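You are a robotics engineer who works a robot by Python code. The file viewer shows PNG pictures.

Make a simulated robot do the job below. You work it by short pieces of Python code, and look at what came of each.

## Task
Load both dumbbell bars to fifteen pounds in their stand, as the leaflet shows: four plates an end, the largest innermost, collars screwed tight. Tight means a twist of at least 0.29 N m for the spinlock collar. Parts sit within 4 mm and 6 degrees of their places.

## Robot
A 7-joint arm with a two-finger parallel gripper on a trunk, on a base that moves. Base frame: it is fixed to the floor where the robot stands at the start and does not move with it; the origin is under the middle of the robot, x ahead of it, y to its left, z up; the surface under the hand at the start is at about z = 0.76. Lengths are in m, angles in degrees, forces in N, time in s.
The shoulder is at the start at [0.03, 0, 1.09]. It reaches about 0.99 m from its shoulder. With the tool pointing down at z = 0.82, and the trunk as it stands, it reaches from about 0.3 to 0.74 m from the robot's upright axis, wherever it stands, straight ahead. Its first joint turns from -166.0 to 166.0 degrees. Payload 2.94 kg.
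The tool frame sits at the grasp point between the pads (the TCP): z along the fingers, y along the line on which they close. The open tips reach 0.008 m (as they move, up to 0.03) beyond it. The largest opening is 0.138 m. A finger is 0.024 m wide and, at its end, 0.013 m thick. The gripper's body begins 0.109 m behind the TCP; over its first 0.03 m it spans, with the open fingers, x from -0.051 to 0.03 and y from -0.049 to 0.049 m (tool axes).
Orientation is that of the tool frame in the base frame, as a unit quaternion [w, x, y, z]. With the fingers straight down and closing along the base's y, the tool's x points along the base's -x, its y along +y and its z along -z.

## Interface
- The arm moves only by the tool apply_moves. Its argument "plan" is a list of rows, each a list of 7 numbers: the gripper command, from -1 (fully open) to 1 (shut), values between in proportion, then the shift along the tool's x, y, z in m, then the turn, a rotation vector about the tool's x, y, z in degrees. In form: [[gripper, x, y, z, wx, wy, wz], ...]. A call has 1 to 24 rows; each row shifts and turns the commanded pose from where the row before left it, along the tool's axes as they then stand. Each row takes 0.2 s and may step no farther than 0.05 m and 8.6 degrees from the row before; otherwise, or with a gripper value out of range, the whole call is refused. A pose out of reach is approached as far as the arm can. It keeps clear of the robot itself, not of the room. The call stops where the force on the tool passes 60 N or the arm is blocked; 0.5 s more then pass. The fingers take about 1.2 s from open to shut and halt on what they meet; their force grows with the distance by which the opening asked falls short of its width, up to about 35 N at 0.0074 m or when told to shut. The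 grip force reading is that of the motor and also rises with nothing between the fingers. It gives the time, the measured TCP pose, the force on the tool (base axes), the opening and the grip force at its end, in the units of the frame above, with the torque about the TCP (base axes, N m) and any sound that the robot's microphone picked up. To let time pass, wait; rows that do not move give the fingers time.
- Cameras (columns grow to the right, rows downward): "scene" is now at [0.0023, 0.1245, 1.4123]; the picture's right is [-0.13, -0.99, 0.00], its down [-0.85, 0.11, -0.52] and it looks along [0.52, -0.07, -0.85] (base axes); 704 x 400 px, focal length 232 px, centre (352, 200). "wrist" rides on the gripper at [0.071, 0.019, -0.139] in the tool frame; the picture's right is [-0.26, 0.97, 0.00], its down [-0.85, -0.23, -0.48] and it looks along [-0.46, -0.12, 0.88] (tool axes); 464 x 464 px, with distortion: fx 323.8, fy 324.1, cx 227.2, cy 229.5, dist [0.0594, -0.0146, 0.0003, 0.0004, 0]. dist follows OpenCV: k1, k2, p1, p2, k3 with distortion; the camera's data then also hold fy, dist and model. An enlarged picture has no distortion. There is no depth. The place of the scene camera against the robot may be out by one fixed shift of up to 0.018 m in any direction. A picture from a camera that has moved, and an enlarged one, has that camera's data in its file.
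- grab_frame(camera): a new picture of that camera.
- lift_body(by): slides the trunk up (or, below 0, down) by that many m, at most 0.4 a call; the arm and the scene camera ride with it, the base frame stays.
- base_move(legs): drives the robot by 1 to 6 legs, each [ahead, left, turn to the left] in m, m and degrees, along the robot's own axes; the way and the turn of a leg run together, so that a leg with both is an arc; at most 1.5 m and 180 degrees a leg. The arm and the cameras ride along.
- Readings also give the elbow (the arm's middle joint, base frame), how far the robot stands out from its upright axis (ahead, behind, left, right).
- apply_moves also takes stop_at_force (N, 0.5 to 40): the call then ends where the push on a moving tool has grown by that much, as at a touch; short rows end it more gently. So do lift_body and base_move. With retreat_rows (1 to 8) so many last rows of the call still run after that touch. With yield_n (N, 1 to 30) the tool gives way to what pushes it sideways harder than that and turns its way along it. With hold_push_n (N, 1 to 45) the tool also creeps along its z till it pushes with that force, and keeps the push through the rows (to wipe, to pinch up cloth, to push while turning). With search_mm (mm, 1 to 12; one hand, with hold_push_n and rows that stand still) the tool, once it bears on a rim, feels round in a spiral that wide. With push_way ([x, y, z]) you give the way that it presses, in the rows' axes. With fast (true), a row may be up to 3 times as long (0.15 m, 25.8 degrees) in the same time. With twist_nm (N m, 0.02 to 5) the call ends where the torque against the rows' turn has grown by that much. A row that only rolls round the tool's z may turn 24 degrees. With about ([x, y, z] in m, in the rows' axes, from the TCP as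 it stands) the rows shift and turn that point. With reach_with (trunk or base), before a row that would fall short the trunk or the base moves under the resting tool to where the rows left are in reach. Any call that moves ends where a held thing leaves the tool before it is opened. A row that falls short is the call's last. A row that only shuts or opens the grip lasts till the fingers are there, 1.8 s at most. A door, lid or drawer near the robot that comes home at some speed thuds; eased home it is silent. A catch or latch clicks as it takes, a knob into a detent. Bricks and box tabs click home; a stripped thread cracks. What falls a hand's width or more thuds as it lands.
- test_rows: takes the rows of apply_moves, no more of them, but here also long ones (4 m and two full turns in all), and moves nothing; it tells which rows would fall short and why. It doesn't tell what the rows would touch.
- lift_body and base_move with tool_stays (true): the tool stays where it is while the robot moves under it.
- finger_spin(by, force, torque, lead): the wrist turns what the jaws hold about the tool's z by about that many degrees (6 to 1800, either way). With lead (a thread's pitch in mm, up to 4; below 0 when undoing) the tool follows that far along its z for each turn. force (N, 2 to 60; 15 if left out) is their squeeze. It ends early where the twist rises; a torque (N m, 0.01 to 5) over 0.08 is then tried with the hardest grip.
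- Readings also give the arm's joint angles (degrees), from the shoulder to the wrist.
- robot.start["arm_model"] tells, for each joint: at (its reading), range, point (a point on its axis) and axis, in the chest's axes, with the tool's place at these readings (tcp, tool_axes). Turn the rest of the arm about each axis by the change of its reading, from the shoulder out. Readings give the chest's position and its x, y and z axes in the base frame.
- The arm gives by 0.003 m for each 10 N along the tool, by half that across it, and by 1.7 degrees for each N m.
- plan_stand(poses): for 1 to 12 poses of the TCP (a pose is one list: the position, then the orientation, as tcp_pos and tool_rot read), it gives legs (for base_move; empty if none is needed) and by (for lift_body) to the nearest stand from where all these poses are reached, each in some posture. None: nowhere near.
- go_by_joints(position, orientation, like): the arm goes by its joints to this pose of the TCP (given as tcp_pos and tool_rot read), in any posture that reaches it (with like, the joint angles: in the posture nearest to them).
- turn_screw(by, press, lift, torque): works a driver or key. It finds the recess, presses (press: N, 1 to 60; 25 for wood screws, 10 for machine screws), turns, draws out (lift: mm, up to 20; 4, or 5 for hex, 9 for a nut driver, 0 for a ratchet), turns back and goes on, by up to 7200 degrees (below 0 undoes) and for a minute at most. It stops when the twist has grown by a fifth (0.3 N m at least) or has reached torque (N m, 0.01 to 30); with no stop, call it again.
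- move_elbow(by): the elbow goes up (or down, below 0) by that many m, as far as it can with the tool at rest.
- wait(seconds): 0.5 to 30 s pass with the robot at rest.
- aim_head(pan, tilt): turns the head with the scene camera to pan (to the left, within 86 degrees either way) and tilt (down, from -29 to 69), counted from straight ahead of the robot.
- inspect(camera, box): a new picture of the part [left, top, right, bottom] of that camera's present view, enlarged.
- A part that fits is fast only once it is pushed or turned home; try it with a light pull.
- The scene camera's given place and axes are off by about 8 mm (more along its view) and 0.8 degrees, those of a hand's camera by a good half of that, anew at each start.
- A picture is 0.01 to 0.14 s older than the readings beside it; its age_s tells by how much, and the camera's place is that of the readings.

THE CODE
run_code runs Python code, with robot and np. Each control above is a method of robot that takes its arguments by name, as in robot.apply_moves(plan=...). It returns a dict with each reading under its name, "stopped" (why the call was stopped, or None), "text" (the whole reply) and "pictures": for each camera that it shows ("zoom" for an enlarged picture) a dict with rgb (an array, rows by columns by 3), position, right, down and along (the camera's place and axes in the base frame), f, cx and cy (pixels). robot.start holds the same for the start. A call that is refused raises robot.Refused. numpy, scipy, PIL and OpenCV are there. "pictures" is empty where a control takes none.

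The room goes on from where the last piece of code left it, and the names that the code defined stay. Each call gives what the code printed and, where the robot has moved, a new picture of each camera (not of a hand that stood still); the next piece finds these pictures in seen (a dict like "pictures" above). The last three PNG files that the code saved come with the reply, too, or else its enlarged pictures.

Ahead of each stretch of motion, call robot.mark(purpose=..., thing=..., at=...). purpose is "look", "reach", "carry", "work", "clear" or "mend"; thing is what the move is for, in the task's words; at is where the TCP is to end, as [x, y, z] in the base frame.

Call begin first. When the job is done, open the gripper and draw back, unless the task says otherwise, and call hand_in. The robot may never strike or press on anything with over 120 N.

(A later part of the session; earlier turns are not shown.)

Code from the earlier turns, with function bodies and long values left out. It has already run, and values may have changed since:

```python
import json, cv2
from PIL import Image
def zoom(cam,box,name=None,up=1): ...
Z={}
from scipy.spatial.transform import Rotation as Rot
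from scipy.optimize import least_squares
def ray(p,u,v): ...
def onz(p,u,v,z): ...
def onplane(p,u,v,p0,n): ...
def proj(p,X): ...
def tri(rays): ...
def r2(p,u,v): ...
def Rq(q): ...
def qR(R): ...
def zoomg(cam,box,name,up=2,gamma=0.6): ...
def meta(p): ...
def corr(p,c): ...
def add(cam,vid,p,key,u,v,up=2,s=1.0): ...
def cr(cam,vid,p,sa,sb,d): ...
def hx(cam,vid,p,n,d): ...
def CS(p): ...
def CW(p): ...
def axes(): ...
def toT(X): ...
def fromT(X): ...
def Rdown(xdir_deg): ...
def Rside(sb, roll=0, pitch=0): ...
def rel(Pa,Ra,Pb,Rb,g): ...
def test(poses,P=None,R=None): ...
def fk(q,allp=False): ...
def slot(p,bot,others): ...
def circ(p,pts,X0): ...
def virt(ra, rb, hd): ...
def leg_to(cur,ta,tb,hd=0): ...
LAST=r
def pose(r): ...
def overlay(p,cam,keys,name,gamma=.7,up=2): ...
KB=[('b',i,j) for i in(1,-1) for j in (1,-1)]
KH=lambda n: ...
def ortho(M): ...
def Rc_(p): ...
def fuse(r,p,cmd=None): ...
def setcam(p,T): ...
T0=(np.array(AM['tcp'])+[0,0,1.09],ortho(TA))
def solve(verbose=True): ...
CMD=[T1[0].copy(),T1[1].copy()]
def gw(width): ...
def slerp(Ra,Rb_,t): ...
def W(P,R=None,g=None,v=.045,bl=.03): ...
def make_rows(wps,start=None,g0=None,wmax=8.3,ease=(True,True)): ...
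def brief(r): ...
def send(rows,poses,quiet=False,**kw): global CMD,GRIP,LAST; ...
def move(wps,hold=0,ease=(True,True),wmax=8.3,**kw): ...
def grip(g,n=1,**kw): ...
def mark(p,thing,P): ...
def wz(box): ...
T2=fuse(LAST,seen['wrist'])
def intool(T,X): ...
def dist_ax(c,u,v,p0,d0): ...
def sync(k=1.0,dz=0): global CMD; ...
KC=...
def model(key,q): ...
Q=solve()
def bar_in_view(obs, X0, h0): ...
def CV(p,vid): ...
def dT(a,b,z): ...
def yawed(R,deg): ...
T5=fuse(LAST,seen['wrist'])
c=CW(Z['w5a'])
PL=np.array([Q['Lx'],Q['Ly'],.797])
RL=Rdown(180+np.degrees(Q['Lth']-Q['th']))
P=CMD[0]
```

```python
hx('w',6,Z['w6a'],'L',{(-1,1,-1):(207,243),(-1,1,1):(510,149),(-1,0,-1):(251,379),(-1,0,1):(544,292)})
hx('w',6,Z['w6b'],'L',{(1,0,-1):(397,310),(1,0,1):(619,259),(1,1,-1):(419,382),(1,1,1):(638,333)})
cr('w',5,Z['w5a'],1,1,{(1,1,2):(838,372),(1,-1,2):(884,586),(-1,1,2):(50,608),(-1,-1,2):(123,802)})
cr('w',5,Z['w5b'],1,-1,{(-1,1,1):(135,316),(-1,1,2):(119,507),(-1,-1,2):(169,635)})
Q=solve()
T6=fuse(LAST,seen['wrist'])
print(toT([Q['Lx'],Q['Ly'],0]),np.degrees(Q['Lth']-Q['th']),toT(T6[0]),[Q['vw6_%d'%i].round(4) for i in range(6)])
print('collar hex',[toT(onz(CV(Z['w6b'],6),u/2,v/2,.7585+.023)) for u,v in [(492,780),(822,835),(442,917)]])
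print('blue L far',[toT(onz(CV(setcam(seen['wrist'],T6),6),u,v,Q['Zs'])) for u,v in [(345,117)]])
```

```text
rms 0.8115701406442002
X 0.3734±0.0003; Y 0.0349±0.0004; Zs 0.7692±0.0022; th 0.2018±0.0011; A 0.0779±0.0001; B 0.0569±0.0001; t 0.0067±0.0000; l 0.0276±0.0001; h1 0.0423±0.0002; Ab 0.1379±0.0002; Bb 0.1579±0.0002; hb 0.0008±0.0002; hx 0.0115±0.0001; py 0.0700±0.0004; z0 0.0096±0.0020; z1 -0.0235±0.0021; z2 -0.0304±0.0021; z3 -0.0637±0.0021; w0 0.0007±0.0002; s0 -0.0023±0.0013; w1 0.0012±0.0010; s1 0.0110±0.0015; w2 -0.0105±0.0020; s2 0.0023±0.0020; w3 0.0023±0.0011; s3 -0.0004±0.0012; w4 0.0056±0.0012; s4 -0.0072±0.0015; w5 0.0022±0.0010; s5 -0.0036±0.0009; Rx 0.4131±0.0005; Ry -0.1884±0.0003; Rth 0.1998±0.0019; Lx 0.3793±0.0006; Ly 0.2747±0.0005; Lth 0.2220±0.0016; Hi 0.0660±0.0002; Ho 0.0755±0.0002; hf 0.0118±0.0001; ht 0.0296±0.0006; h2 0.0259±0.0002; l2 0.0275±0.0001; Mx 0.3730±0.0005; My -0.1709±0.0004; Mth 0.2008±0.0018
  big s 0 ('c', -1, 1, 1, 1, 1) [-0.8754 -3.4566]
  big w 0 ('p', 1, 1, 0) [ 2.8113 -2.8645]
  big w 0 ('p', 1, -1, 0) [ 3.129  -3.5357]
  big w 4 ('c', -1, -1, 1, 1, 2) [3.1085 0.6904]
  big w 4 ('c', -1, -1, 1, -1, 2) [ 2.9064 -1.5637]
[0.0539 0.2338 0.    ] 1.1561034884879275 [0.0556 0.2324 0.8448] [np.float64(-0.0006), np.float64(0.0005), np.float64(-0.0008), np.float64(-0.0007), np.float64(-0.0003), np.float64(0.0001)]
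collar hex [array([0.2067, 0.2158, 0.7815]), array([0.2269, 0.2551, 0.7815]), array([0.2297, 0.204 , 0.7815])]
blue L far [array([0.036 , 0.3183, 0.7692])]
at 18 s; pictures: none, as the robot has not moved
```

```python
sync(.7)
PL=np.array([Q['Lx'],Q['Ly'],.7985]);RL=Rdown(180+np.degrees(Q['Lth']-Q['th']))
mark('reach','left dumbbell bar',PL)
r=move([W(PL,RL,gw(.045),v=.018)])
r=grip(1)
assert .027<r['grip_width']<.032
T7=fuse(LAST,robot.grab_frame(camera='wrist')['pictures']['wrist'])
ZAX=.833
PT_=fromT([-Q['A'],0,ZAX+.020]);mark('carry','left dumbbell bar',PT_)
P=CMD[0]
r=move([W(P+dT(-.004,0,.03),v=.02,bl=.01),W(P+dT(-.015,0,.125),v=.035,bl=.04),W(PT_+[0,0,.07],Rdown(270),v=.035,bl=.015),W(PT_+[0,0,.035],v=.02)],wmax=7)
T8=fuse(LAST,seen['wrist']) if False else None
Z['w8a']=wz([128,25,258,155]); print(overlay(Z['w8a'],'w',KB+KC,'a.png',gamma=.55))
Z['w8b']=wz([190,230,320,360]);print(overlay(Z['w8b'],'w',KC,'b.png',gamma=.55))
Z['w8c']=wz([0,100,170,380]);print(overlay(Z['w8c'],'w',KB+KC,'c.png',gamma=.55))
```

```text
t19.2 T [0.0535 0.2349 0.7997] err mm [-0.4  1.1  1.2] deg [ 0.24  0.09 -0.2 ] F [-1.  -0.7 -1.4] M [-0.04 -0.   -0.02] w 0.045 gf 0.0 stop: None {}
t20.0 T [0.0534 0.2344 0.7997] err mm [-0.5  0.6  1.2] deg [ 0.24  0.09 -0.2 ] F [ 0.8  0.1 -0.1] M [-0.01  0.02 -0.03] w 0.0294 gf 34.4 stop: None {}
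t24.5 T [-0.0789  0.0006  0.8876] err mm [-0.9  0.6 -0.4] deg [-0.13  0.34 -0.28] F [ -1.   -0.7 -13.4] M [-0.01  0.01  0.03] w 0.0294 gf 34.3 stop: None {}
{('c', -1, -1, -1, 1, 0): (799, 433), ('c', -1, -1, -1, 1, 1): (820, 473), ('c', -1, -1, 0, 1, 1): (527, 560), ('c', -1, -1, 1, 1, 0): (307, 580), ('c', -1, -1, 1, 1, 1): (242, 644), ('c', -1, -1, -1, -1, 0): (767, 296), ('c', -1, -1, -1, -1, 1): (783, 312), ('c', -1, -1, 0, -1, 1): (481, 404), ('c', -1, -1, 1, -1, 0): (263, 450), ('c', -1, -1, 1, -1, 1): (189, 493)}
{('c', -1, 1, -1, 1, 1): (625, 82), ('c', -1, 1, 0, 1, 1): (387, 139), ('c', -1, 1, 1, 1, 0): (165, 19), ('c', -1, 1, 1, 1, 1): (155, 194), ('c', -1, 1, 0, -1, 1): (358, 39), ('c', -1, 1, 1, -1, 1): (120, 97)}
{('b', 1, 1): (279, 807), ('c', 1, 1, -1, 1, 0): (400, 521), ('c', 1, 1, -1, 1, 1): (351, 611), ('c', 1, 1, 0, 1, 1): (253, 634), ('c', 1, 1, 1, 1, 0): (228, 564), ('c', 1, 1, 1, 1, 1): (158, 657), ('c', 1, 1, -1, -1, 0): (380, 483), ('c', 1, 1, -1, -1, 1): (327, 569), ('c', 1, 1, 0, -1, 1): (227, 594), ('c', 1, 1, 1, -1, 0): (205, 527), ('c', 1, 1, 1, -1, 1): (130, 617), ('c', 1, -1, -1, 1, 0): (201, 141), ('c', 1, -1, -1, 1, 1): (108, 189), ('c', 1, -1, 1, 1, 0): (1, 201), ('c', 1, -1, -1, -1, 0): (172, 86), ('c', 1, -1, -1, -1, 1): (72, 126), ('c', -1, 1, -1, 1, 0): (925, 391), ('c', -1, 1, 0, 1, 1): (836, 495), ('c', -1, 1, 1, 1, 0): (732, 439), ('c', -1, 1, 1, 1, 1): (728, 521), ('c', -1, 1, -1, -1, 0): (915, 348), ('c', -1, 1, 0, -1, 1): (823, 448), ('c', -1, 1, 1, -1, 0): (718, 397), ('c', -1, 1, 1, -1, 1): (711, 476), ('c', -1, -1, 0, 1, 1): (695, 15), ('c', -1, -1, 1, 1, 0): (593, 24), ('c', -1, -1, 1, 1, 1): (563, 54)}
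at 24 s; pictures: scene, wrist, a.png, b.png, c.png
```

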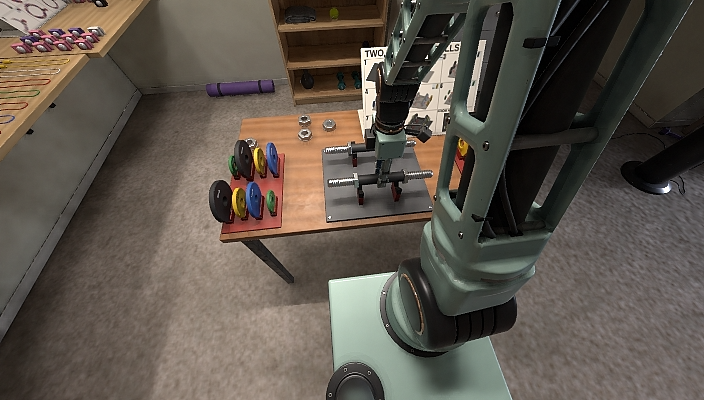

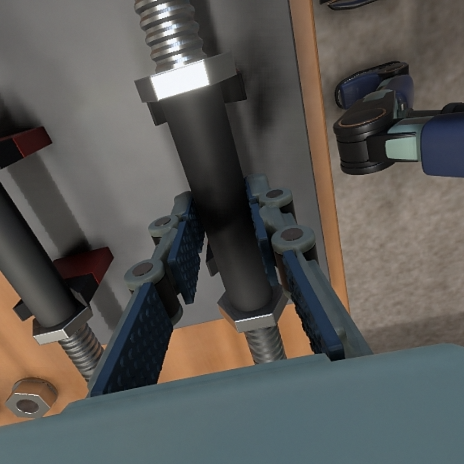

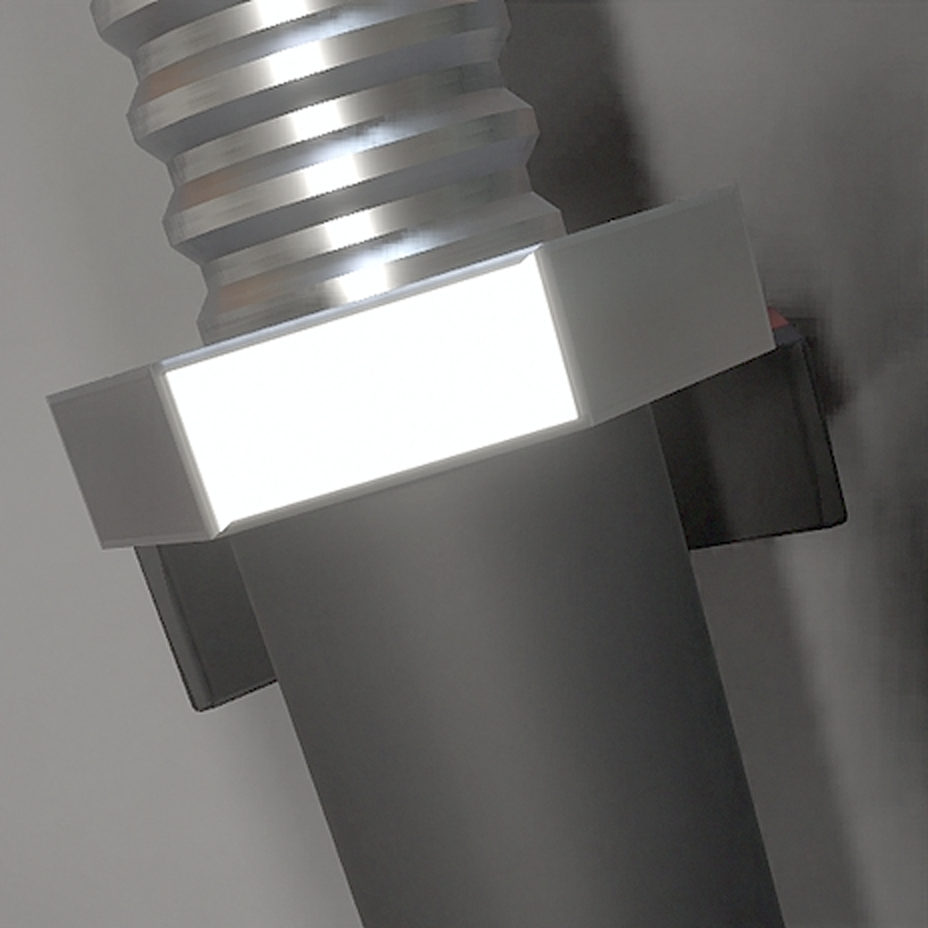

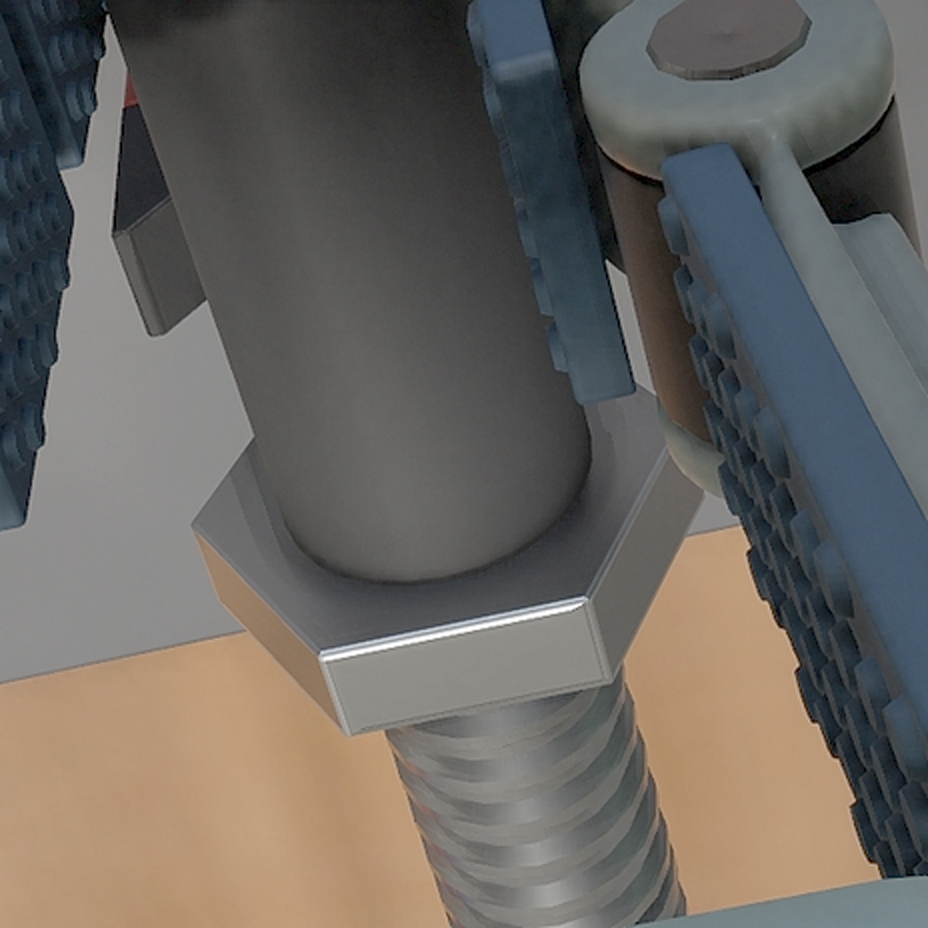

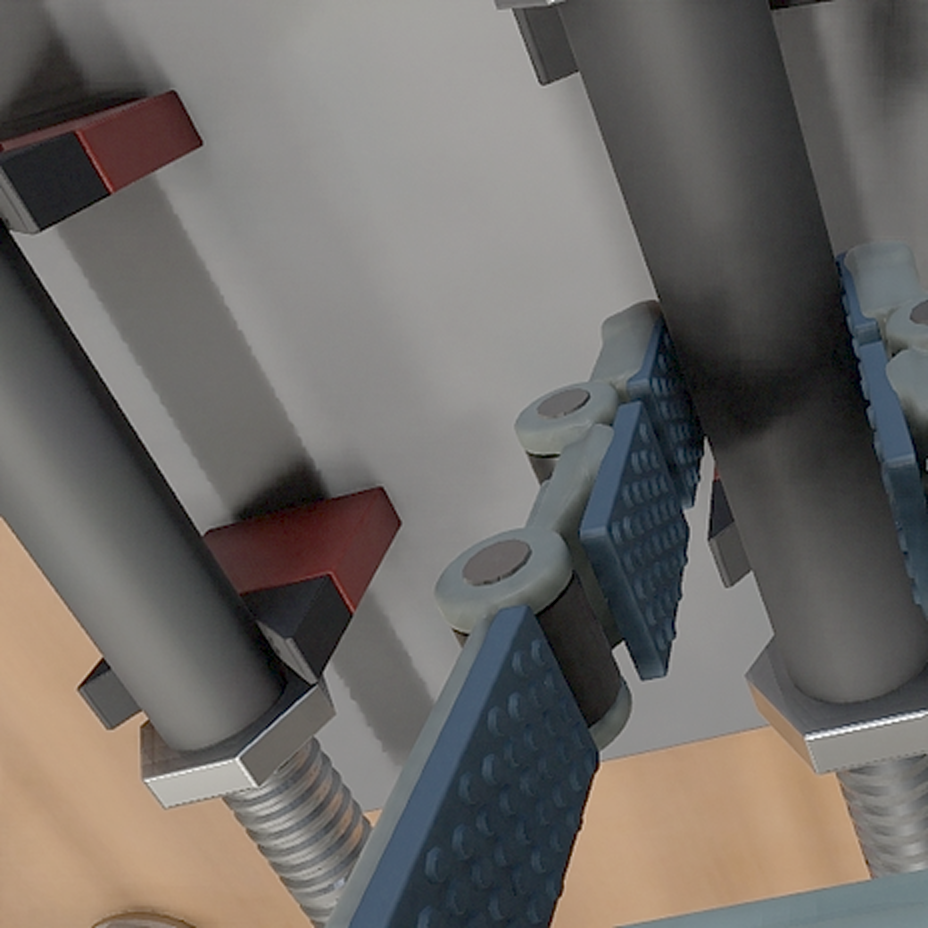

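```python
T8=fuse(LAST,seen['wrist'])
cr('w',8,Z['w8a'],-1,-1,{(-1,1,2):(846,523),(1,1,2):(196,712),(-1,-1,2):(802,335)})
cr('w',8,Z['w8b'],-1,1,{(1,-1,1):(124,105),(1,-1,2):(113,236),(1,1,2):(152,336)})
cr('w',8,Z['w8c'],1,-1,{(-1,1,0):(204,143),(-1,-1,0):(175,89),(-1,1,1):(112,194),(-1,-1,1):(77,131)})
cr('w',8,Z['w8c'],1,1,{(-1,1,0):(402,522),(-1,-1,0):(382,486),(-1,1,1):(353,613),(-1,-1,1):(330,573),(1,-1,2):(78,689),(1,1,2):(108,730)})
Q=solve()
ca=CV(Z['w8a'],8);cb=CV(Z['w8b'],8)
X,ang,e=bar_in_view([(ca,(-1,1,-1),(156,364)),(ca,(-1,1,1),(543,244)),(ca,(-1,0,-1),(216,538)),(ca,(-1,0,1),(588,425)),(cb,(1,0,-1),(320,655)),(cb,(1,0,1),(588,597)),(cb,(1,1,-1),(347,737)),(cb,(1,1,1),(612,681))],T8[0]-[0,0,.021],Q['th']+np.pi/2)
print('bar now',toT(X),ang,e,intool(T8,X),'tcp',toT(T8[0]),'cmd',toT(CMD[0]),[Q['vw8_%d'%i].round(4) for i in range(6)])
print('far bar left shoulder',[toT(onz(CV(Z['w8c'],8),u/2,v/2,.833+.0204)) for u,v in [(143,780),(237,757),(163,808),(256,786)]])
```

```text
rms 0.8089395736146058
X 0.3732±0.0003; Y 0.0352±0.0003; Zs 0.7697±0.0022; th 0.2015±0.0011; A 0.0780±0.0001; B 0.0570±0.0001; t 0.0068±0.0000; l 0.0276±0.0001; h1 0.0423±0.0002; Ab 0.1380±0.0002; Bb 0.1580±0.0002; hb 0.0008±0.0002; hx 0.0116±0.0001; py 0.0703±0.0003; z0 0.0096±0.0021; z1 -0.0236±0.0021; z2 -0.0305±0.0021; z3 -0.0639±0.0021; w0 0.0007±0.0002; s0 -0.0029±0.0013; w1 0.0011±0.0010; s1 0.0112±0.0015; w2 -0.0113±0.0019; s2 0.0015±0.0020; w3 0.0019±0.0010; s3 -0.0001±0.0011; w4 0.0053±0.0011; s4 -0.0069±0.0014; w5 0.0024±0.0010; s5 -0.0033±0.0009; Rx 0.4128±0.0005; Ry -0.1882±0.0003; Rth 0.1995±0.0019; Lx 0.3791±0.0005; Ly 0.2751±0.0004; Lth 0.2218±0.0016; Hi 0.0660±0.0002; Ho 0.0755±0.0002; hf 0.0118±0.0001; ht 0.0298±0.0005; h2 0.0260±0.0002; l2 0.0276±0.0001; Mx 0.3727±0.0005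; My -0.1708±0.0004; Mth 0.2006±0.0018
  big s 0 ('c', -1, 1, 1, 1, 1) [-0.9492 -3.5194]
  big w 0 ('p', 1, 1, 0) [ 2.8821 -2.822 ]
  big w 0 ('p', 1, -1, 0) [ 3.2062 -3.4905]
  big w 0 ('p', 1, 1, 3) [-2.6297  2.2669]
  big w 4 ('c', -1, -1, 1, 1, 2) [3.1924 0.6797]
  big w 4 ('c', -1, -1, 1, -1, 2) [ 3.0606 -1.472 ]
  big w 8 ('c', -1, -1, -1, -1, 2) [0.2117 2.5667]
bar now [-0.0787  0.0003  0.8667] [-0.2135  0.305  -0.0559] 1.2866296198367309 [-0.0004 -0.0002  0.0208] tcp [-0.0788 -0.      0.8876] cmd [-0.0778 -0.0004  0.888 ] [np.float64(-0.0002), np.float64(-0.0004), np.float64(-0.0001), np.float64(-0.0002), np.float64(-0.0003), np.float64(-0.0003)]
far bar left shoulder [array([0.0902, 0.0685, 0.8534]), array([0.0661, 0.068 , 0.8534]), array([0.0905, 0.0778, 0.8534]), array([0.0663, 0.0773, 0.8534])]
at 24 s; pictures: none, as the robot has not moved
```

```python
P=CMD[0]+dT(.0007,-.0003,0)
r=move([W(P+dT(0,0,-.008),yawed(CMD[1],.2),v=.012,bl=.004),W(P+dT(0,0,-.037),v=.009)],hold=1)
Z['w9a']=wz([128,25,258,155]);overlay(Z['w9a'],'w',[],'a.png',gamma=.55)
Z['s9']=zoom('scene',[200,130,300,235]);overlay(Z['s9'],'s',[],'b.png')
```

```text
t25.9 T [-0.0775 -0.0006  0.8555] err mm [-0.4  0.1  4.5] deg [ 0.07 -0.09  0.  ] F [-4.  -0.9  1.3] M [ 0.19 -0.06  0.08] w 0.0294 gf 34.5 stop: None {}
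at 26 s; pictures: scene, wrist, a.png, b.png
```

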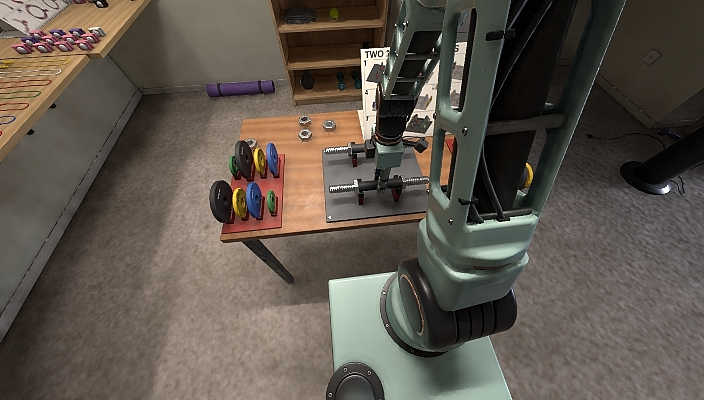

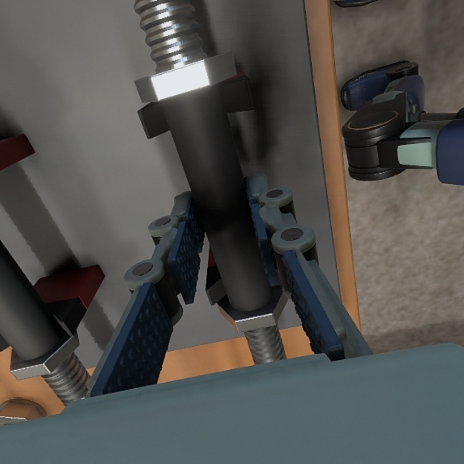

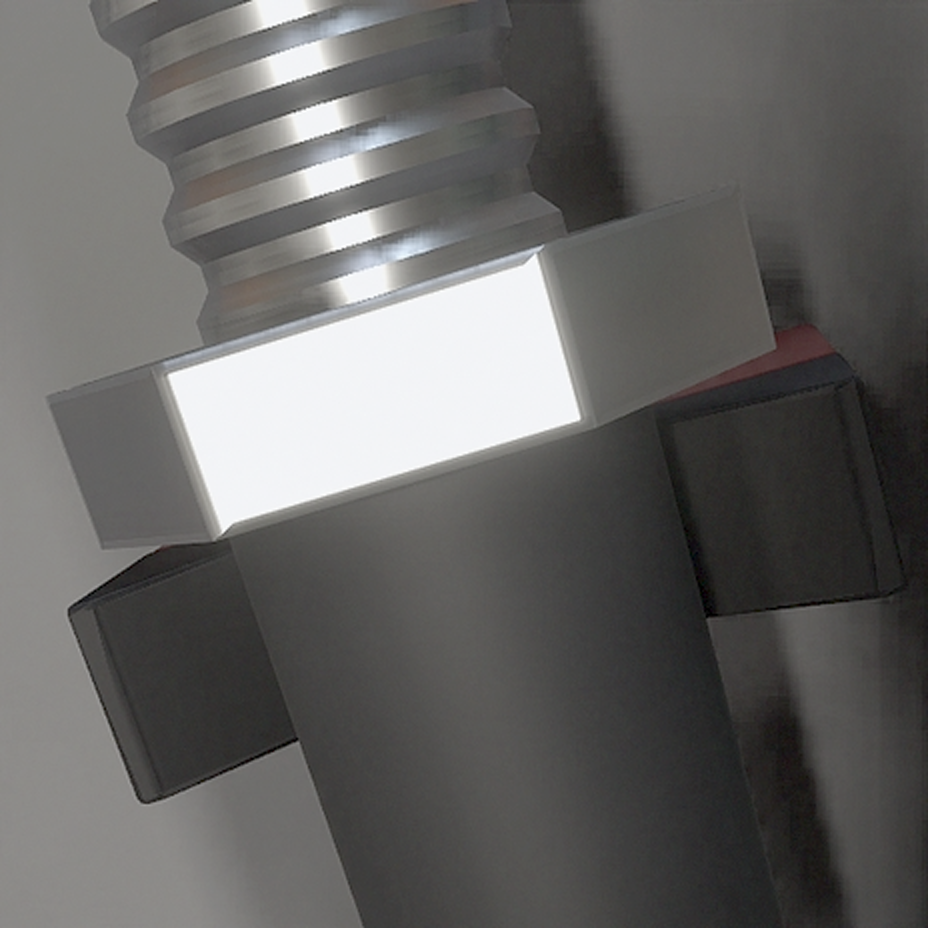

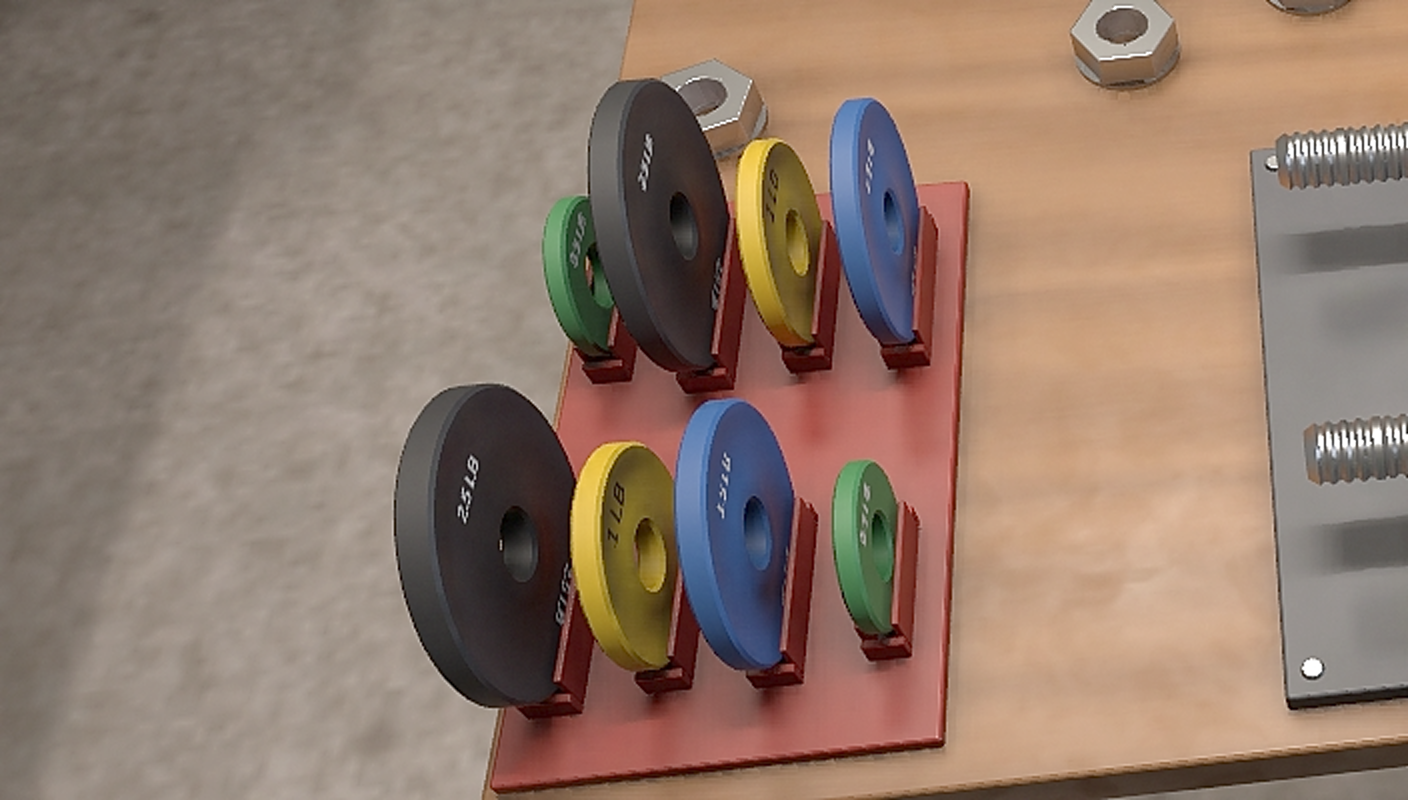

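```python
from scipy.ndimage import map_coordinates,gaussian_filter
DIM={'black':[.0605,.0150],'blue':[.051,.0125],'yellow':[.0435,.0115],'green':[.0345,.0095]}
CH=.0012;RH=.0146
def prep(p,s=1.0):
    im=(p['rgb']/255.)**.6
    return np.dstack([gaussian_filter(im[...,i],s) for i in range(3)])
def plate_curves(C,n,r,t,cam,N=72,hole=True):
    # returns list of 3D closed curves and visibility masks
    if n@(cam-C)<0: n=-n
    e1=np.cross(n,[0,0,1.]) if abs(n[2])<.9 else np.cross(n,[1.,0,0]); e1/=np.linalg.norm(e1);e2=np.cross(e1,n)
    ph=np.linspace(0,2*np.pi,N,endpoint=False);U=np.outer(np.cos(ph),e1)+np.outer(np.sin(ph),e2)
    Pn=C+n*(t/2-CH)+r*U; facing=np.einsum('ij,ij->i',U,cam-Pn)/np.linalg.norm(cam-Pn,axis=1)
    out=[(C+n*(t/2)+(r-CH)*U,facing<-.75),(Pn,(facing<-.05)&(facing>-.4)),(C-n*(t/2-CH)+r*U,facing>.05)]
    if hole: out.append((C+n*t/2+RH*U,np.ones(N,bool)))
    return out
def edge_search(im,c,curves,k):
    Ps=[];Ns=[];Ds=[];Ws=[];idx=[]
    for ci,(P,m) in enumerate(curves):
        uv=proj(c,P);tg=np.roll(uv,-1,0)-np.roll(uv,1,0);nr=np.c_[tg[:,1],-tg[:,0]];nr/=np.linalg.norm(nr,axis=1)[:,None]+1e-9
        s=np.arange(-k,k+.01,.5)
        for i in np.where(m)[0]:
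            pts=uv[i]+np.outer(s,nr[i])-.5
            if pts.min()<1 or pts[:,0].max()>im.shape[1]-2 or pts[:,1].max()>im.shape[0]-2: continue
            pr=np.stack([map_coordinates(im[...,j],[pts[:,1],pts[:,0]],order=1) for j in range(3)],1)
            g=np.linalg.norm(np.gradient(pr,axis=0),axis=1)*2; gs=g*np.exp(-.5*(s/k)**2)
            j=int(np.argmax(gs))
            if j in(0,len(s)-1) or g[j]<.008: continue
            idx.append((ci,i));Ps.append(uv[i]+s[j]*nr[i]);Ns.append(nr[i]);Ws.append(min(1,g[j]/.03))
    return idx,np.array(Ps),np.array(Ns),np.array(Ws)
def plate_n(x): return axes()@np.array([x[4],1,x[3]])/np.sqrt(1+x[3]**2+x[4]**2)
def fit_plate(views,x0,sig,ks=(8,5,3,3),maskf=None):
    # x: a,b,z,lean,yaw,r,t (table frame)
    x=np.array(x0,float);x0=x.copy();sig=np.array(sig,float)
    def cv(x,c):
        cs=plate_curves(fromT(x[:3]),plate_n(x),x[5],x[6],c['position'])
        return [(P,m&maskf(P)) for P,m in cs] if maskf else cs
    for k in ks:
        M=[edge_search(im,c,cv(x,c),k*sc) for c,im,sc in views]
        def f(d):
            y=x0+d*sig;o=[d]
            for (c,im,sc),(idx,Ps,Ns,Ws) in zip(views,M):
                if not idx: continue
                cs=cv(y,c);P=np.array([cs[a][0][i] for a,i in idx]);o.append(np.einsum('ij,ij->i',proj(c,P)-Ps,Ns)*Ws/sc)
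            return np.concatenate(o)
        r=least_squares(f,(x-x0)/sig,loss='cauchy',f_scale=.8);x=x0+r.x*sig
    return x,float(np.mean(np.abs(r.fun[7:])<1))
def draw(p,c,curvesets,name,gamma=.7,up=2):
    im=(255*(p['rgb']/255.)**gamma).astype(np.uint8); im=cv2.resize(im,None,fx=up,fy=up,interpolation=cv2.INTER_CUBIC)
    for cs in curvesets:
        for P,m in cs:
            for u,v in proj(c,P)[m]*up-.5:
                if abs(u)<5000 and abs(v)<5000: cv2.circle(im,(int(round(u*8)),int(round(v*8))),10,(255,0,255),-1,cv2.LINE_AA,3)
    Image.fromarray(im).save(name)
def pc(x,c): return plate_curves(fromT(x[:3]),plate_n(x),x[5],x[6],c['position'])
def CSV(p,vid): return corr(meta(p),np.array([Q['s%d'%i]+Q.get('vs%s_%d'%(vid,i),0) for i in range(6)]))
Z['s9b']=zoom('scene',[205,175,285,228])
print([toT(onz(CS(Z['s9']),u/2,v/2,Q['Zs'])) for u,v in [(866,661),(910,657),(752,690),(802,685),(643,695),(691,690),(528,720),(581,713),(887,369),(930,365),(788,374),(831,370),(686,394),(733,388),(588,383),(630,380)]])
print([toT(onz(CW(Z['WR2']),u/2,v/2,Q['Zs'])) for u,v in [(616,143),(682,116),(455,200),(523,172),(329,279),(387,255),(160,315),(230,286)]])
```

```text
[array([-0.1124,  0.3376,  0.7697]), array([-0.1127,  0.32  ,  0.7697]), array([-0.1203,  0.3823,  0.7697]), array([-0.1204,  0.3625,  0.7697]), array([-0.1174,  0.4255,  0.7697]), array([-0.1174,  0.4066,  0.7697]), array([-0.1233,  0.4696,  0.7697]), array([-0.1226,  0.4491,  0.7697]), array([0.0355, 0.3377, 0.7697]), array([0.0355, 0.3186, 0.7697]), array([0.038 , 0.3817, 0.7697]), array([0.038 , 0.3627, 0.7697]), array([0.0322, 0.4258, 0.7697]), array([0.033 , 0.4054, 0.7697]), array([0.0435, 0.4701, 0.7697]), array([0.043 , 0.4516, 0.7697])]
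[array([ 0.0383, -0.3366,  0.7697]), array([ 0.0385, -0.3182,  0.7697]), array([ 0.0352, -0.3814,  0.7697]), array([ 0.0355, -0.3617,  0.7697]), array([ 0.0423, -0.4233,  0.7697]), array([ 0.0424, -0.4058,  0.7697]), array([ 0.0324, -0.4691,  0.7697]), array([ 0.0326, -0.4475,  0.7697])]
at 26 s; pictures: 099_zoom.png
```

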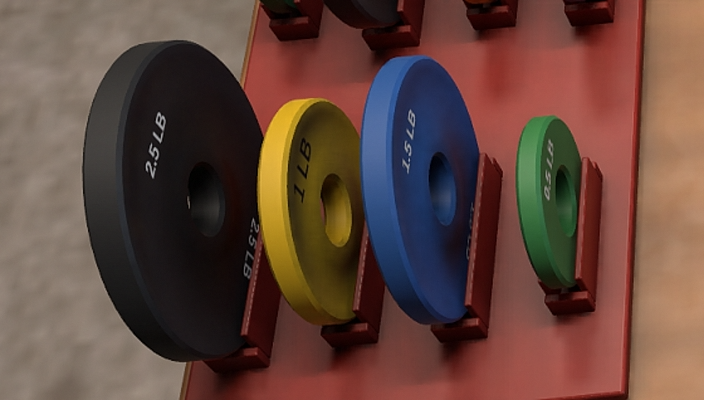

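```python
LAY={(1,-1):['green','blue','yellow','black'],(1,1):['blue','yellow','black','green'],(-1,-1):['blue','green','black','yellow'],(-1,1):['yellow','blue','green','black']}
PLT={}
for (sb,sa),cols in LAY.items():
    for i,col in enumerate(cols):
        r_,t_=DIM[col];PLT[(col,sb,sa)]=np.array([sa*.078,sb*(.328+.0436*i),Q['Zs']+r_,0,0,r_,t_])
above=lambda P:P[:,2]>Q['Zs']+.03
VL=[(CS(Z['s9']),prep(Z['s9']),.6),(CSV(Z['L1'],0),prep(Z['L1']),1),(CSV(Z['L2'],0),prep(Z['L2']),1),(CS(Z['s9b']),prep(Z['s9b']),1)]
VR=[(CSV(Z['R1'],0),prep(Z['R1']),1),(CSV(Z['R2'],0),prep(Z['R2']),1),(CV(Z['WR1'],0),prep(Z['WR1']),1),(CV(Z['WR2'],0),prep(Z['WR2']),1)]
FIT={}
for k,x in PLT.items():
    y,qq=fit_plate(VL if k[1]>0 else VR,x,[.002,.002,.002,.015,.01,.0015,.001],ks=(6,4,3),maskf=above);FIT[k]=y;print(k,y,round(qq,2))
draw(Z['s9'],CS(Z['s9']),[pc(FIT[k],CS(Z['s9'])) for k in FIT if k[1]>0],'a.png')
c=CV(Z['WR2'],0);draw(Z['WR2'],c,[pc(FIT[k],c) for k in FIT if k[1]<0],'b.png')
```

```text
('green', 1, -1) [-0.0787  0.3288  0.8014 -0.0068  0.0026  0.0344  0.0102] 0.98
('blue', 1, -1) [-0.0785  0.3727  0.8192 -0.004   0.0029  0.0522  0.0119] 0.97
('yellow', 1, -1) [-0.079   0.4163  0.8122 -0.0009 -0.0044  0.0441  0.0115] 0.89
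('black', 1, -1) [-0.0789  0.4601  0.8288 -0.0036  0.0007  0.0614  0.0139] 0.96
('blue', 1, 1) [ 0.0782  0.3293  0.8179 -0.0049  0.0022  0.0523  0.0121] 0.92
('yellow', 1, 1) [ 0.0769  0.3725  0.8117  0.0003 -0.0006  0.0446  0.0108] 0.91
('black', 1, 1) [ 0.0772  0.4167  0.8281 -0.0038  0.001   0.0612  0.0141] 0.95
('green', 1, 1) [ 0.0761  0.4602  0.8026 -0.0046 -0.0034  0.034   0.0105] 0.84
('blue', -1, -1) [-0.0777 -0.3293  0.8171  0.0029  0.002   0.0527  0.0116] 0.97
('green', -1, -1) [-0.0775 -0.3736  0.7989 -0.0011  0.0046  0.0346  0.0101] 0.85
('black', -1, -1) [-0.0774 -0.4179  0.8251  0.0033  0.0019  0.062   0.0136] 0.99
('yellow', -1, -1) [-0.0785 -0.4612  0.8107 -0.0054 -0.0011  0.0445  0.0083] 0.75
('yellow', -1, 1) [ 0.0785 -0.3292  0.809   0.0057 -0.0015  0.0449  0.0107] 0.94
('blue', -1, 1) [ 0.0787 -0.3737  0.8168 -0.0004  0.0008  0.0526  0.012 ] 0.86
('green', -1, 1) [ 0.0789 -0.418   0.7986 -0.0036  0.0137  0.0346  0.0105] 0.78
('black', -1, 1) [ 0.0785 -0.4618  0.8256  0.0064  0.001   0.0615  0.0138] 0.83
at 26 s; pictures: a.png, b.png
```

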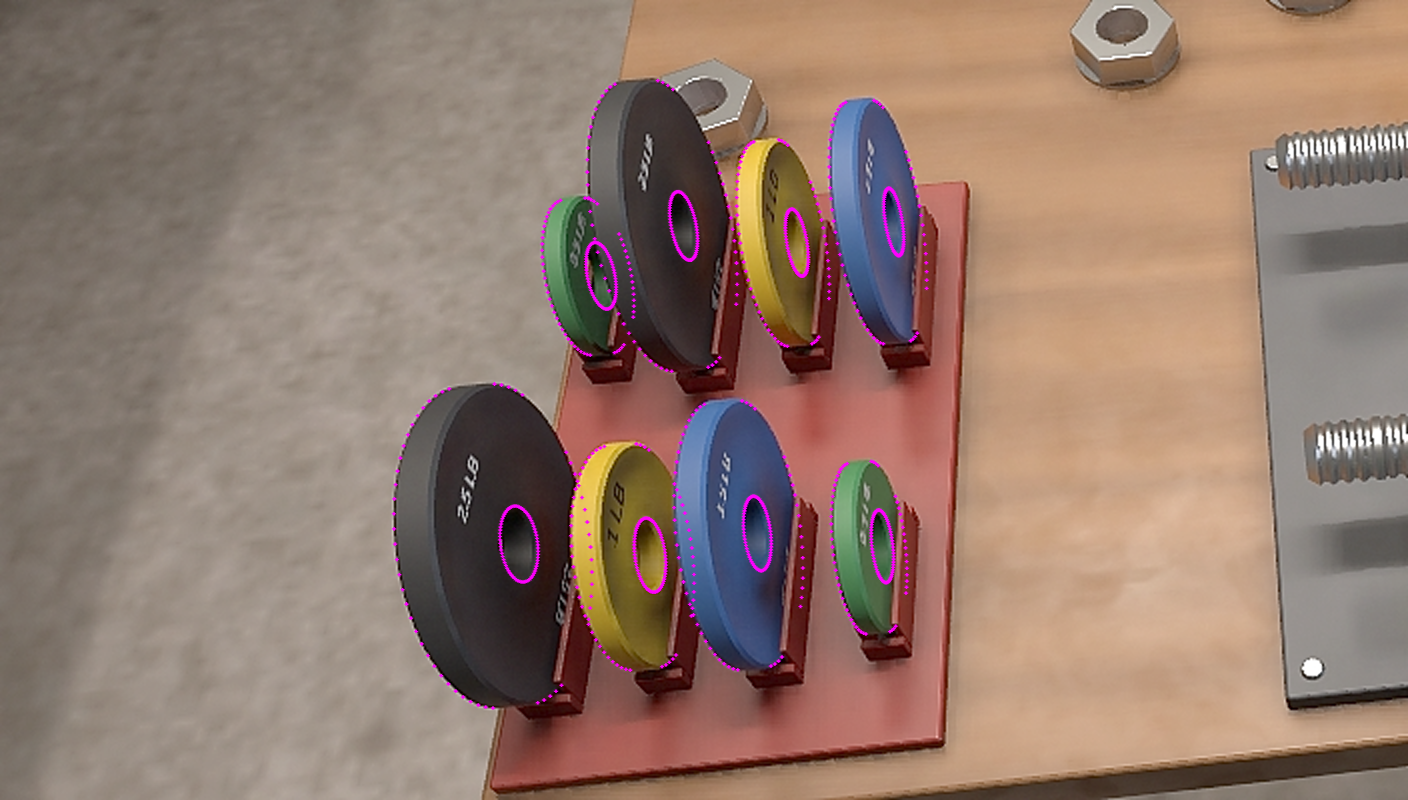

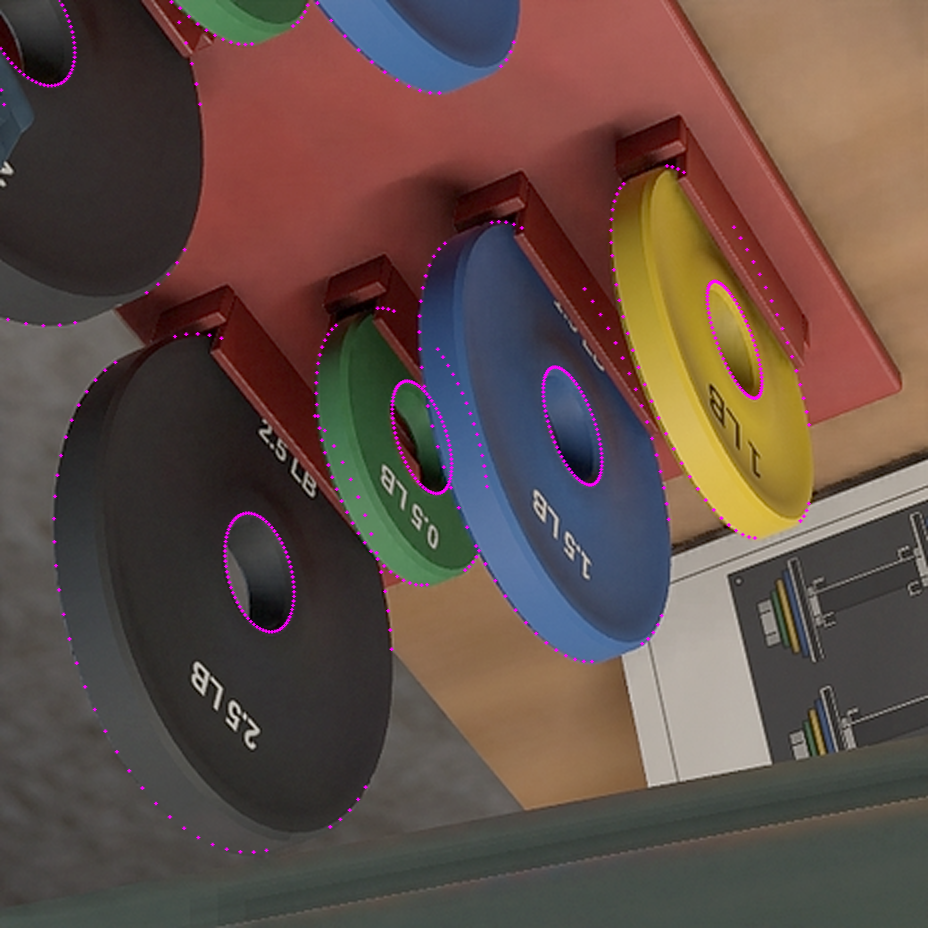

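```python
DIM={'black':[.0615,.014],'blue':[.0525,.012],'yellow':[.0445,.011],'green':[.0345,.010]}
def ext(w): return .07*(np.sqrt(1-((w/2-.018)/.07)**2)-.685)
def toolcam(p,T):
    c=CW(p);q=dict(c);q['position']=intool(T,c['position'])
    for k in('right','down','along'): q[k]=T[1].T@c[k]
    return q
ob=[(toolcam(setcam(Z['FR'],T0),T0),1,.138,(655,214)),(toolcam(setcam(Z['FL'],T0),T0),-1,.138,(288,290)),(toolcam(Z['w2c'],T2),1,.0708,(716,295)),(toolcam(Z['w8c'],T8),-1,.0294,(564,403))]
f=lambda x:np.concatenate([proj(c,np.array([x[0],s*(w/2+x[1]),x[2]+ext(w)]))[0]-np.array(uv)/2 for c,s,w,uv in ob])
r=least_squares(f,[.014,.01,-.027]);print(r.x,r.fun)
```

```text
[ 0.0129  0.0136 -0.0272] [ 0.7893  0.0674  0.3719 -0.449  -0.4815  1.0459 -0.0515 -0.9664]
at 26 s; pictures: none, as the robot has not moved
```

```python
ZR=.7662; ZAX=.834
PLT={k:np.array([k[2]*.078,(np.sign(v[1])*(.329+.0438*round((abs(v[1])-.329)/.0438))),ZR+DIM[k[0]][0],0,0]+DIM[k[0]]) for k,v in FIT.items()}
INRACK=set(PLT)
def RT(sb): return Rdown(270 if sb>0 else 90)
def xoff(col): return 0. if col=='black' else .0136-DIM[col][1]/2
def zpad(col): return -.007+ext(2*DIM[col][0])
def grasp_pose(k,x=None):
    x=PLT[k] if x is None else x
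    return fromT([x[0],x[1]+k[1]*xoff(k[0]),x[2]+zpad(k[0])])
def wopen(col): return min(.138,2*DIM[col][0]+.016)
def name(k): return '%s plate'%k[0]
def look_plate(k,show='a.png'):
    p0=robot.grab_frame(camera='wrist')['pictures']['wrist'];T=fuse(LAST,p0);c0=CW(setcam(p0,T))
    uv=proj(c0,np.concatenate([P for P,m in pc(PLT[k],c0)]));lo=uv.min(0)-14;hi=uv.max(0)+14
    p=wz([max(lo[0],0),max(lo[1],0),min(hi[0],464),min(hi[1],464)]);c=CW(p)
    x,qq=fit_plate([(c,prep(p),1)],PLT[k],[.003,.003,.0015,.01,.01,.0004,.0003],ks=(9,5,3),maskf=above)
    draw(p,c,[pc(x,c)],show);print(k,'fit-nominal mm',((x-PLT[k])[:3]*1e3).round(1),'lean,yaw deg',np.degrees(x[3:5]).round(1),'r,t',x[5:],'q',round(qq,2),'tcp',toT(T[0]))
    return x,qq,T
k=('black',1,1)
mark('clear','left dumbbell bar',CMD[0]+[0,0,.06])
r=grip(gw(.05))
G=grasp_pose(k);mark('reach',name(k),G);P=CMD[0];H=G.copy();H[2]=.925
r=move([W(P+[0,0,.085],v=.035,bl=.03),W(np.r_[G[:2],.95],RT(1),-1,bl=.02),W(H,v=.03)])
x,qq,T=look_plate(k)
```

```text
t27.1 T [-0.077  -0.0006  0.8556] err mm [0.1 0.1 4.6] deg [ 0.07 -0.09  0.  ] F [ 0.   0.7 -0.1] M [0.03 0.   0.03] w 0.0503 gf 0.0 stop: None {}
t30.5 T [0.0754 0.418  0.924 ] err mm [-2.6  1.4 -1. ] deg [ 0.07 -0.09  0.06] F [-0.5  0.3  0.1] M [ 0.    0.01 -0.01] w 0.1381 gf 0.1 stop: None {}
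('black', 1, 1) fit-nominal mm [-1.2  1.3 -0.1] lean,yaw deg [-0.3  0.2] r,t [0.0616 0.0139] q 0.95 tcp [0.0754 0.4176 0.9241]
at 31 s; pictures: scene, wrist, a.png
```

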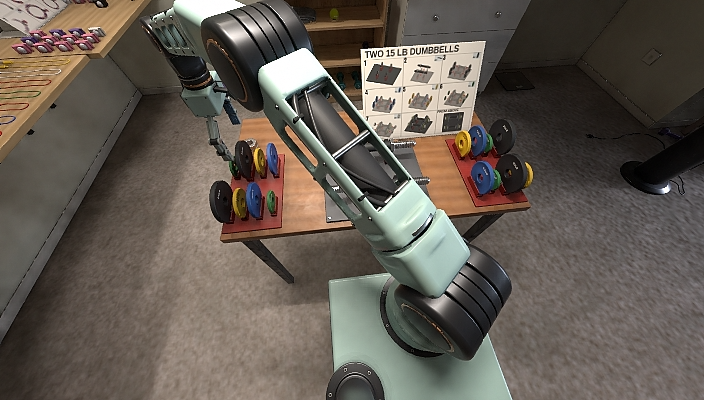

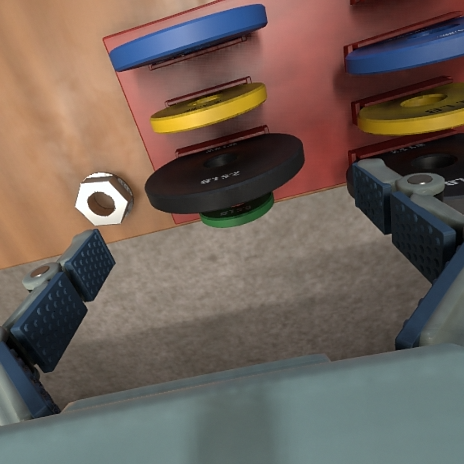

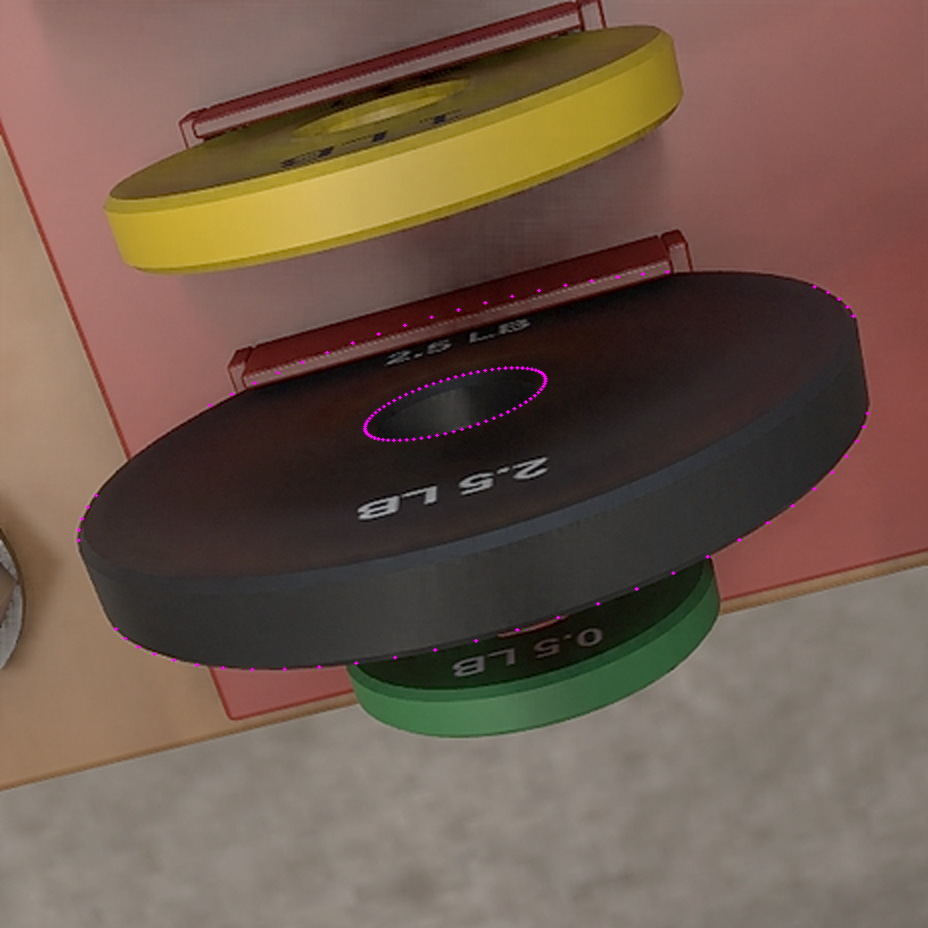

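```python
BAR={1:dict(a=.078,b=.0022,z=.8338),-1:dict(a=-.078,b=-.0003,z=.8342)}
HALF=.150;SH=.0755
def wgrab():
    p0=robot.grab_frame(camera='wrist')['pictures']['wrist'];T=fuse(LAST,p0);return p0,T
def pick(k,x,T):
    global CMD,HELD
    CMD=[CMD[0]+.8*(T[0]-CMD[0]),slerp(CMD[1],T[1],.5)]
    x=x.copy();x[2]=PLT[k][2];G=grasp_pose(k,x)
    mark('reach',name(k),G)
    move([W(G+[0,0,.03],RT(k[1]),v=.035,bl=.01),W(G,v=.02)])
    r=grip(1)
    assert abs(r['grip_width']-2*DIM[k[0]][0])<.004,'width'
    p0,Tg=wgrab();HELD=dict(k=k,C=intool(Tg,fromT(x[:3])));INRACK.discard(k);print('plate in tool at grip',HELD['C'])
def clear_z(k):
    # centre height that clears the plates further in
    tops=[ZR+2*DIM[j[0]][0] for j in INRACK if j[1:]==k[1:] and abs(PLT[j][1])<abs(PLT[k][1])]+[ZR+.024]
    return max(tops)+DIM[k[0]][0]+.018
def carry(k,sag):
    col,sb,sa=k;r_,t_=DIM[col];B=BAR[sa];R=RT(sb);Ct=HELD['C'].copy();Ct[1]=0
    tcp=lambda a,b,z:fromT([a,b,z+sag])-R@Ct
    bpre=B['b']+sb*(HALF+.012+t_/2);zc=clear_z(k);x=PLT[k]
    mark('carry',name(k),tcp(B['a'],B['b']+sb*(SH+sum(DIM[c][1] for c in list(DIM)[:list(DIM).index(col)])+t_/2),B['z']))
    P=CMD[0];up=zc-x[2]
    bdown=sb*.285
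    w=[W(P+[0,0,.03],v=.02,bl=.005),W(P+[0,0,up+.008],v=.04,bl=.022)]
    if zc>B['z']+.03: w+=[W(tcp(x[0],bdown,zc+.006),R,v=.045,bl=.02),W(tcp(B['a'],bpre+sb*.035,B['z']+.004),v=.04,bl=.025)]
    else: w+=[W(tcp(x[0],bdown,zc+.004),R,v=.045,bl=.02),W(tcp(B['a'],bpre+sb*.035,B['z']),v=.04,bl=.025)]
    w+=[W(tcp(B['a'],bpre,B['z']),v=.02)]
    return move(w)
pick(k,x,T)
r=carry(k,.003)
```

```text
t32.0 T [0.077  0.4157 0.8299] err mm [ 0.2 -2.3  2.3] deg [-0.02 -0.16  0.06] F [-0.  -0.6  0.3] M [ 0.02 -0.04  0.01] w 0.1381 gf 0.1 stop: None {}
t33.1 T [0.077  0.4159 0.8301] err mm [ 0.2 -2.   2.5] deg [ 0.07 -0.09  0.06] F [-0.3 -0.9  0.6] M [ 0.02 -0.01  0.  ] w 0.1228 gf 34.7 stop: None {}
plate in tool at grip [-0.0027  0.0003  0.0026]
t37.1 T [0.0798 0.1687 0.8409] err mm [1.8 0.2 1.5] deg [0.   0.   0.06] F [ -0.6  -0.6 -10.3] M [-0.02 -0.01 -0.04] w 0.1228 gf 34.7 stop: None {}
at 37 s; pictures: scene, wrist
```

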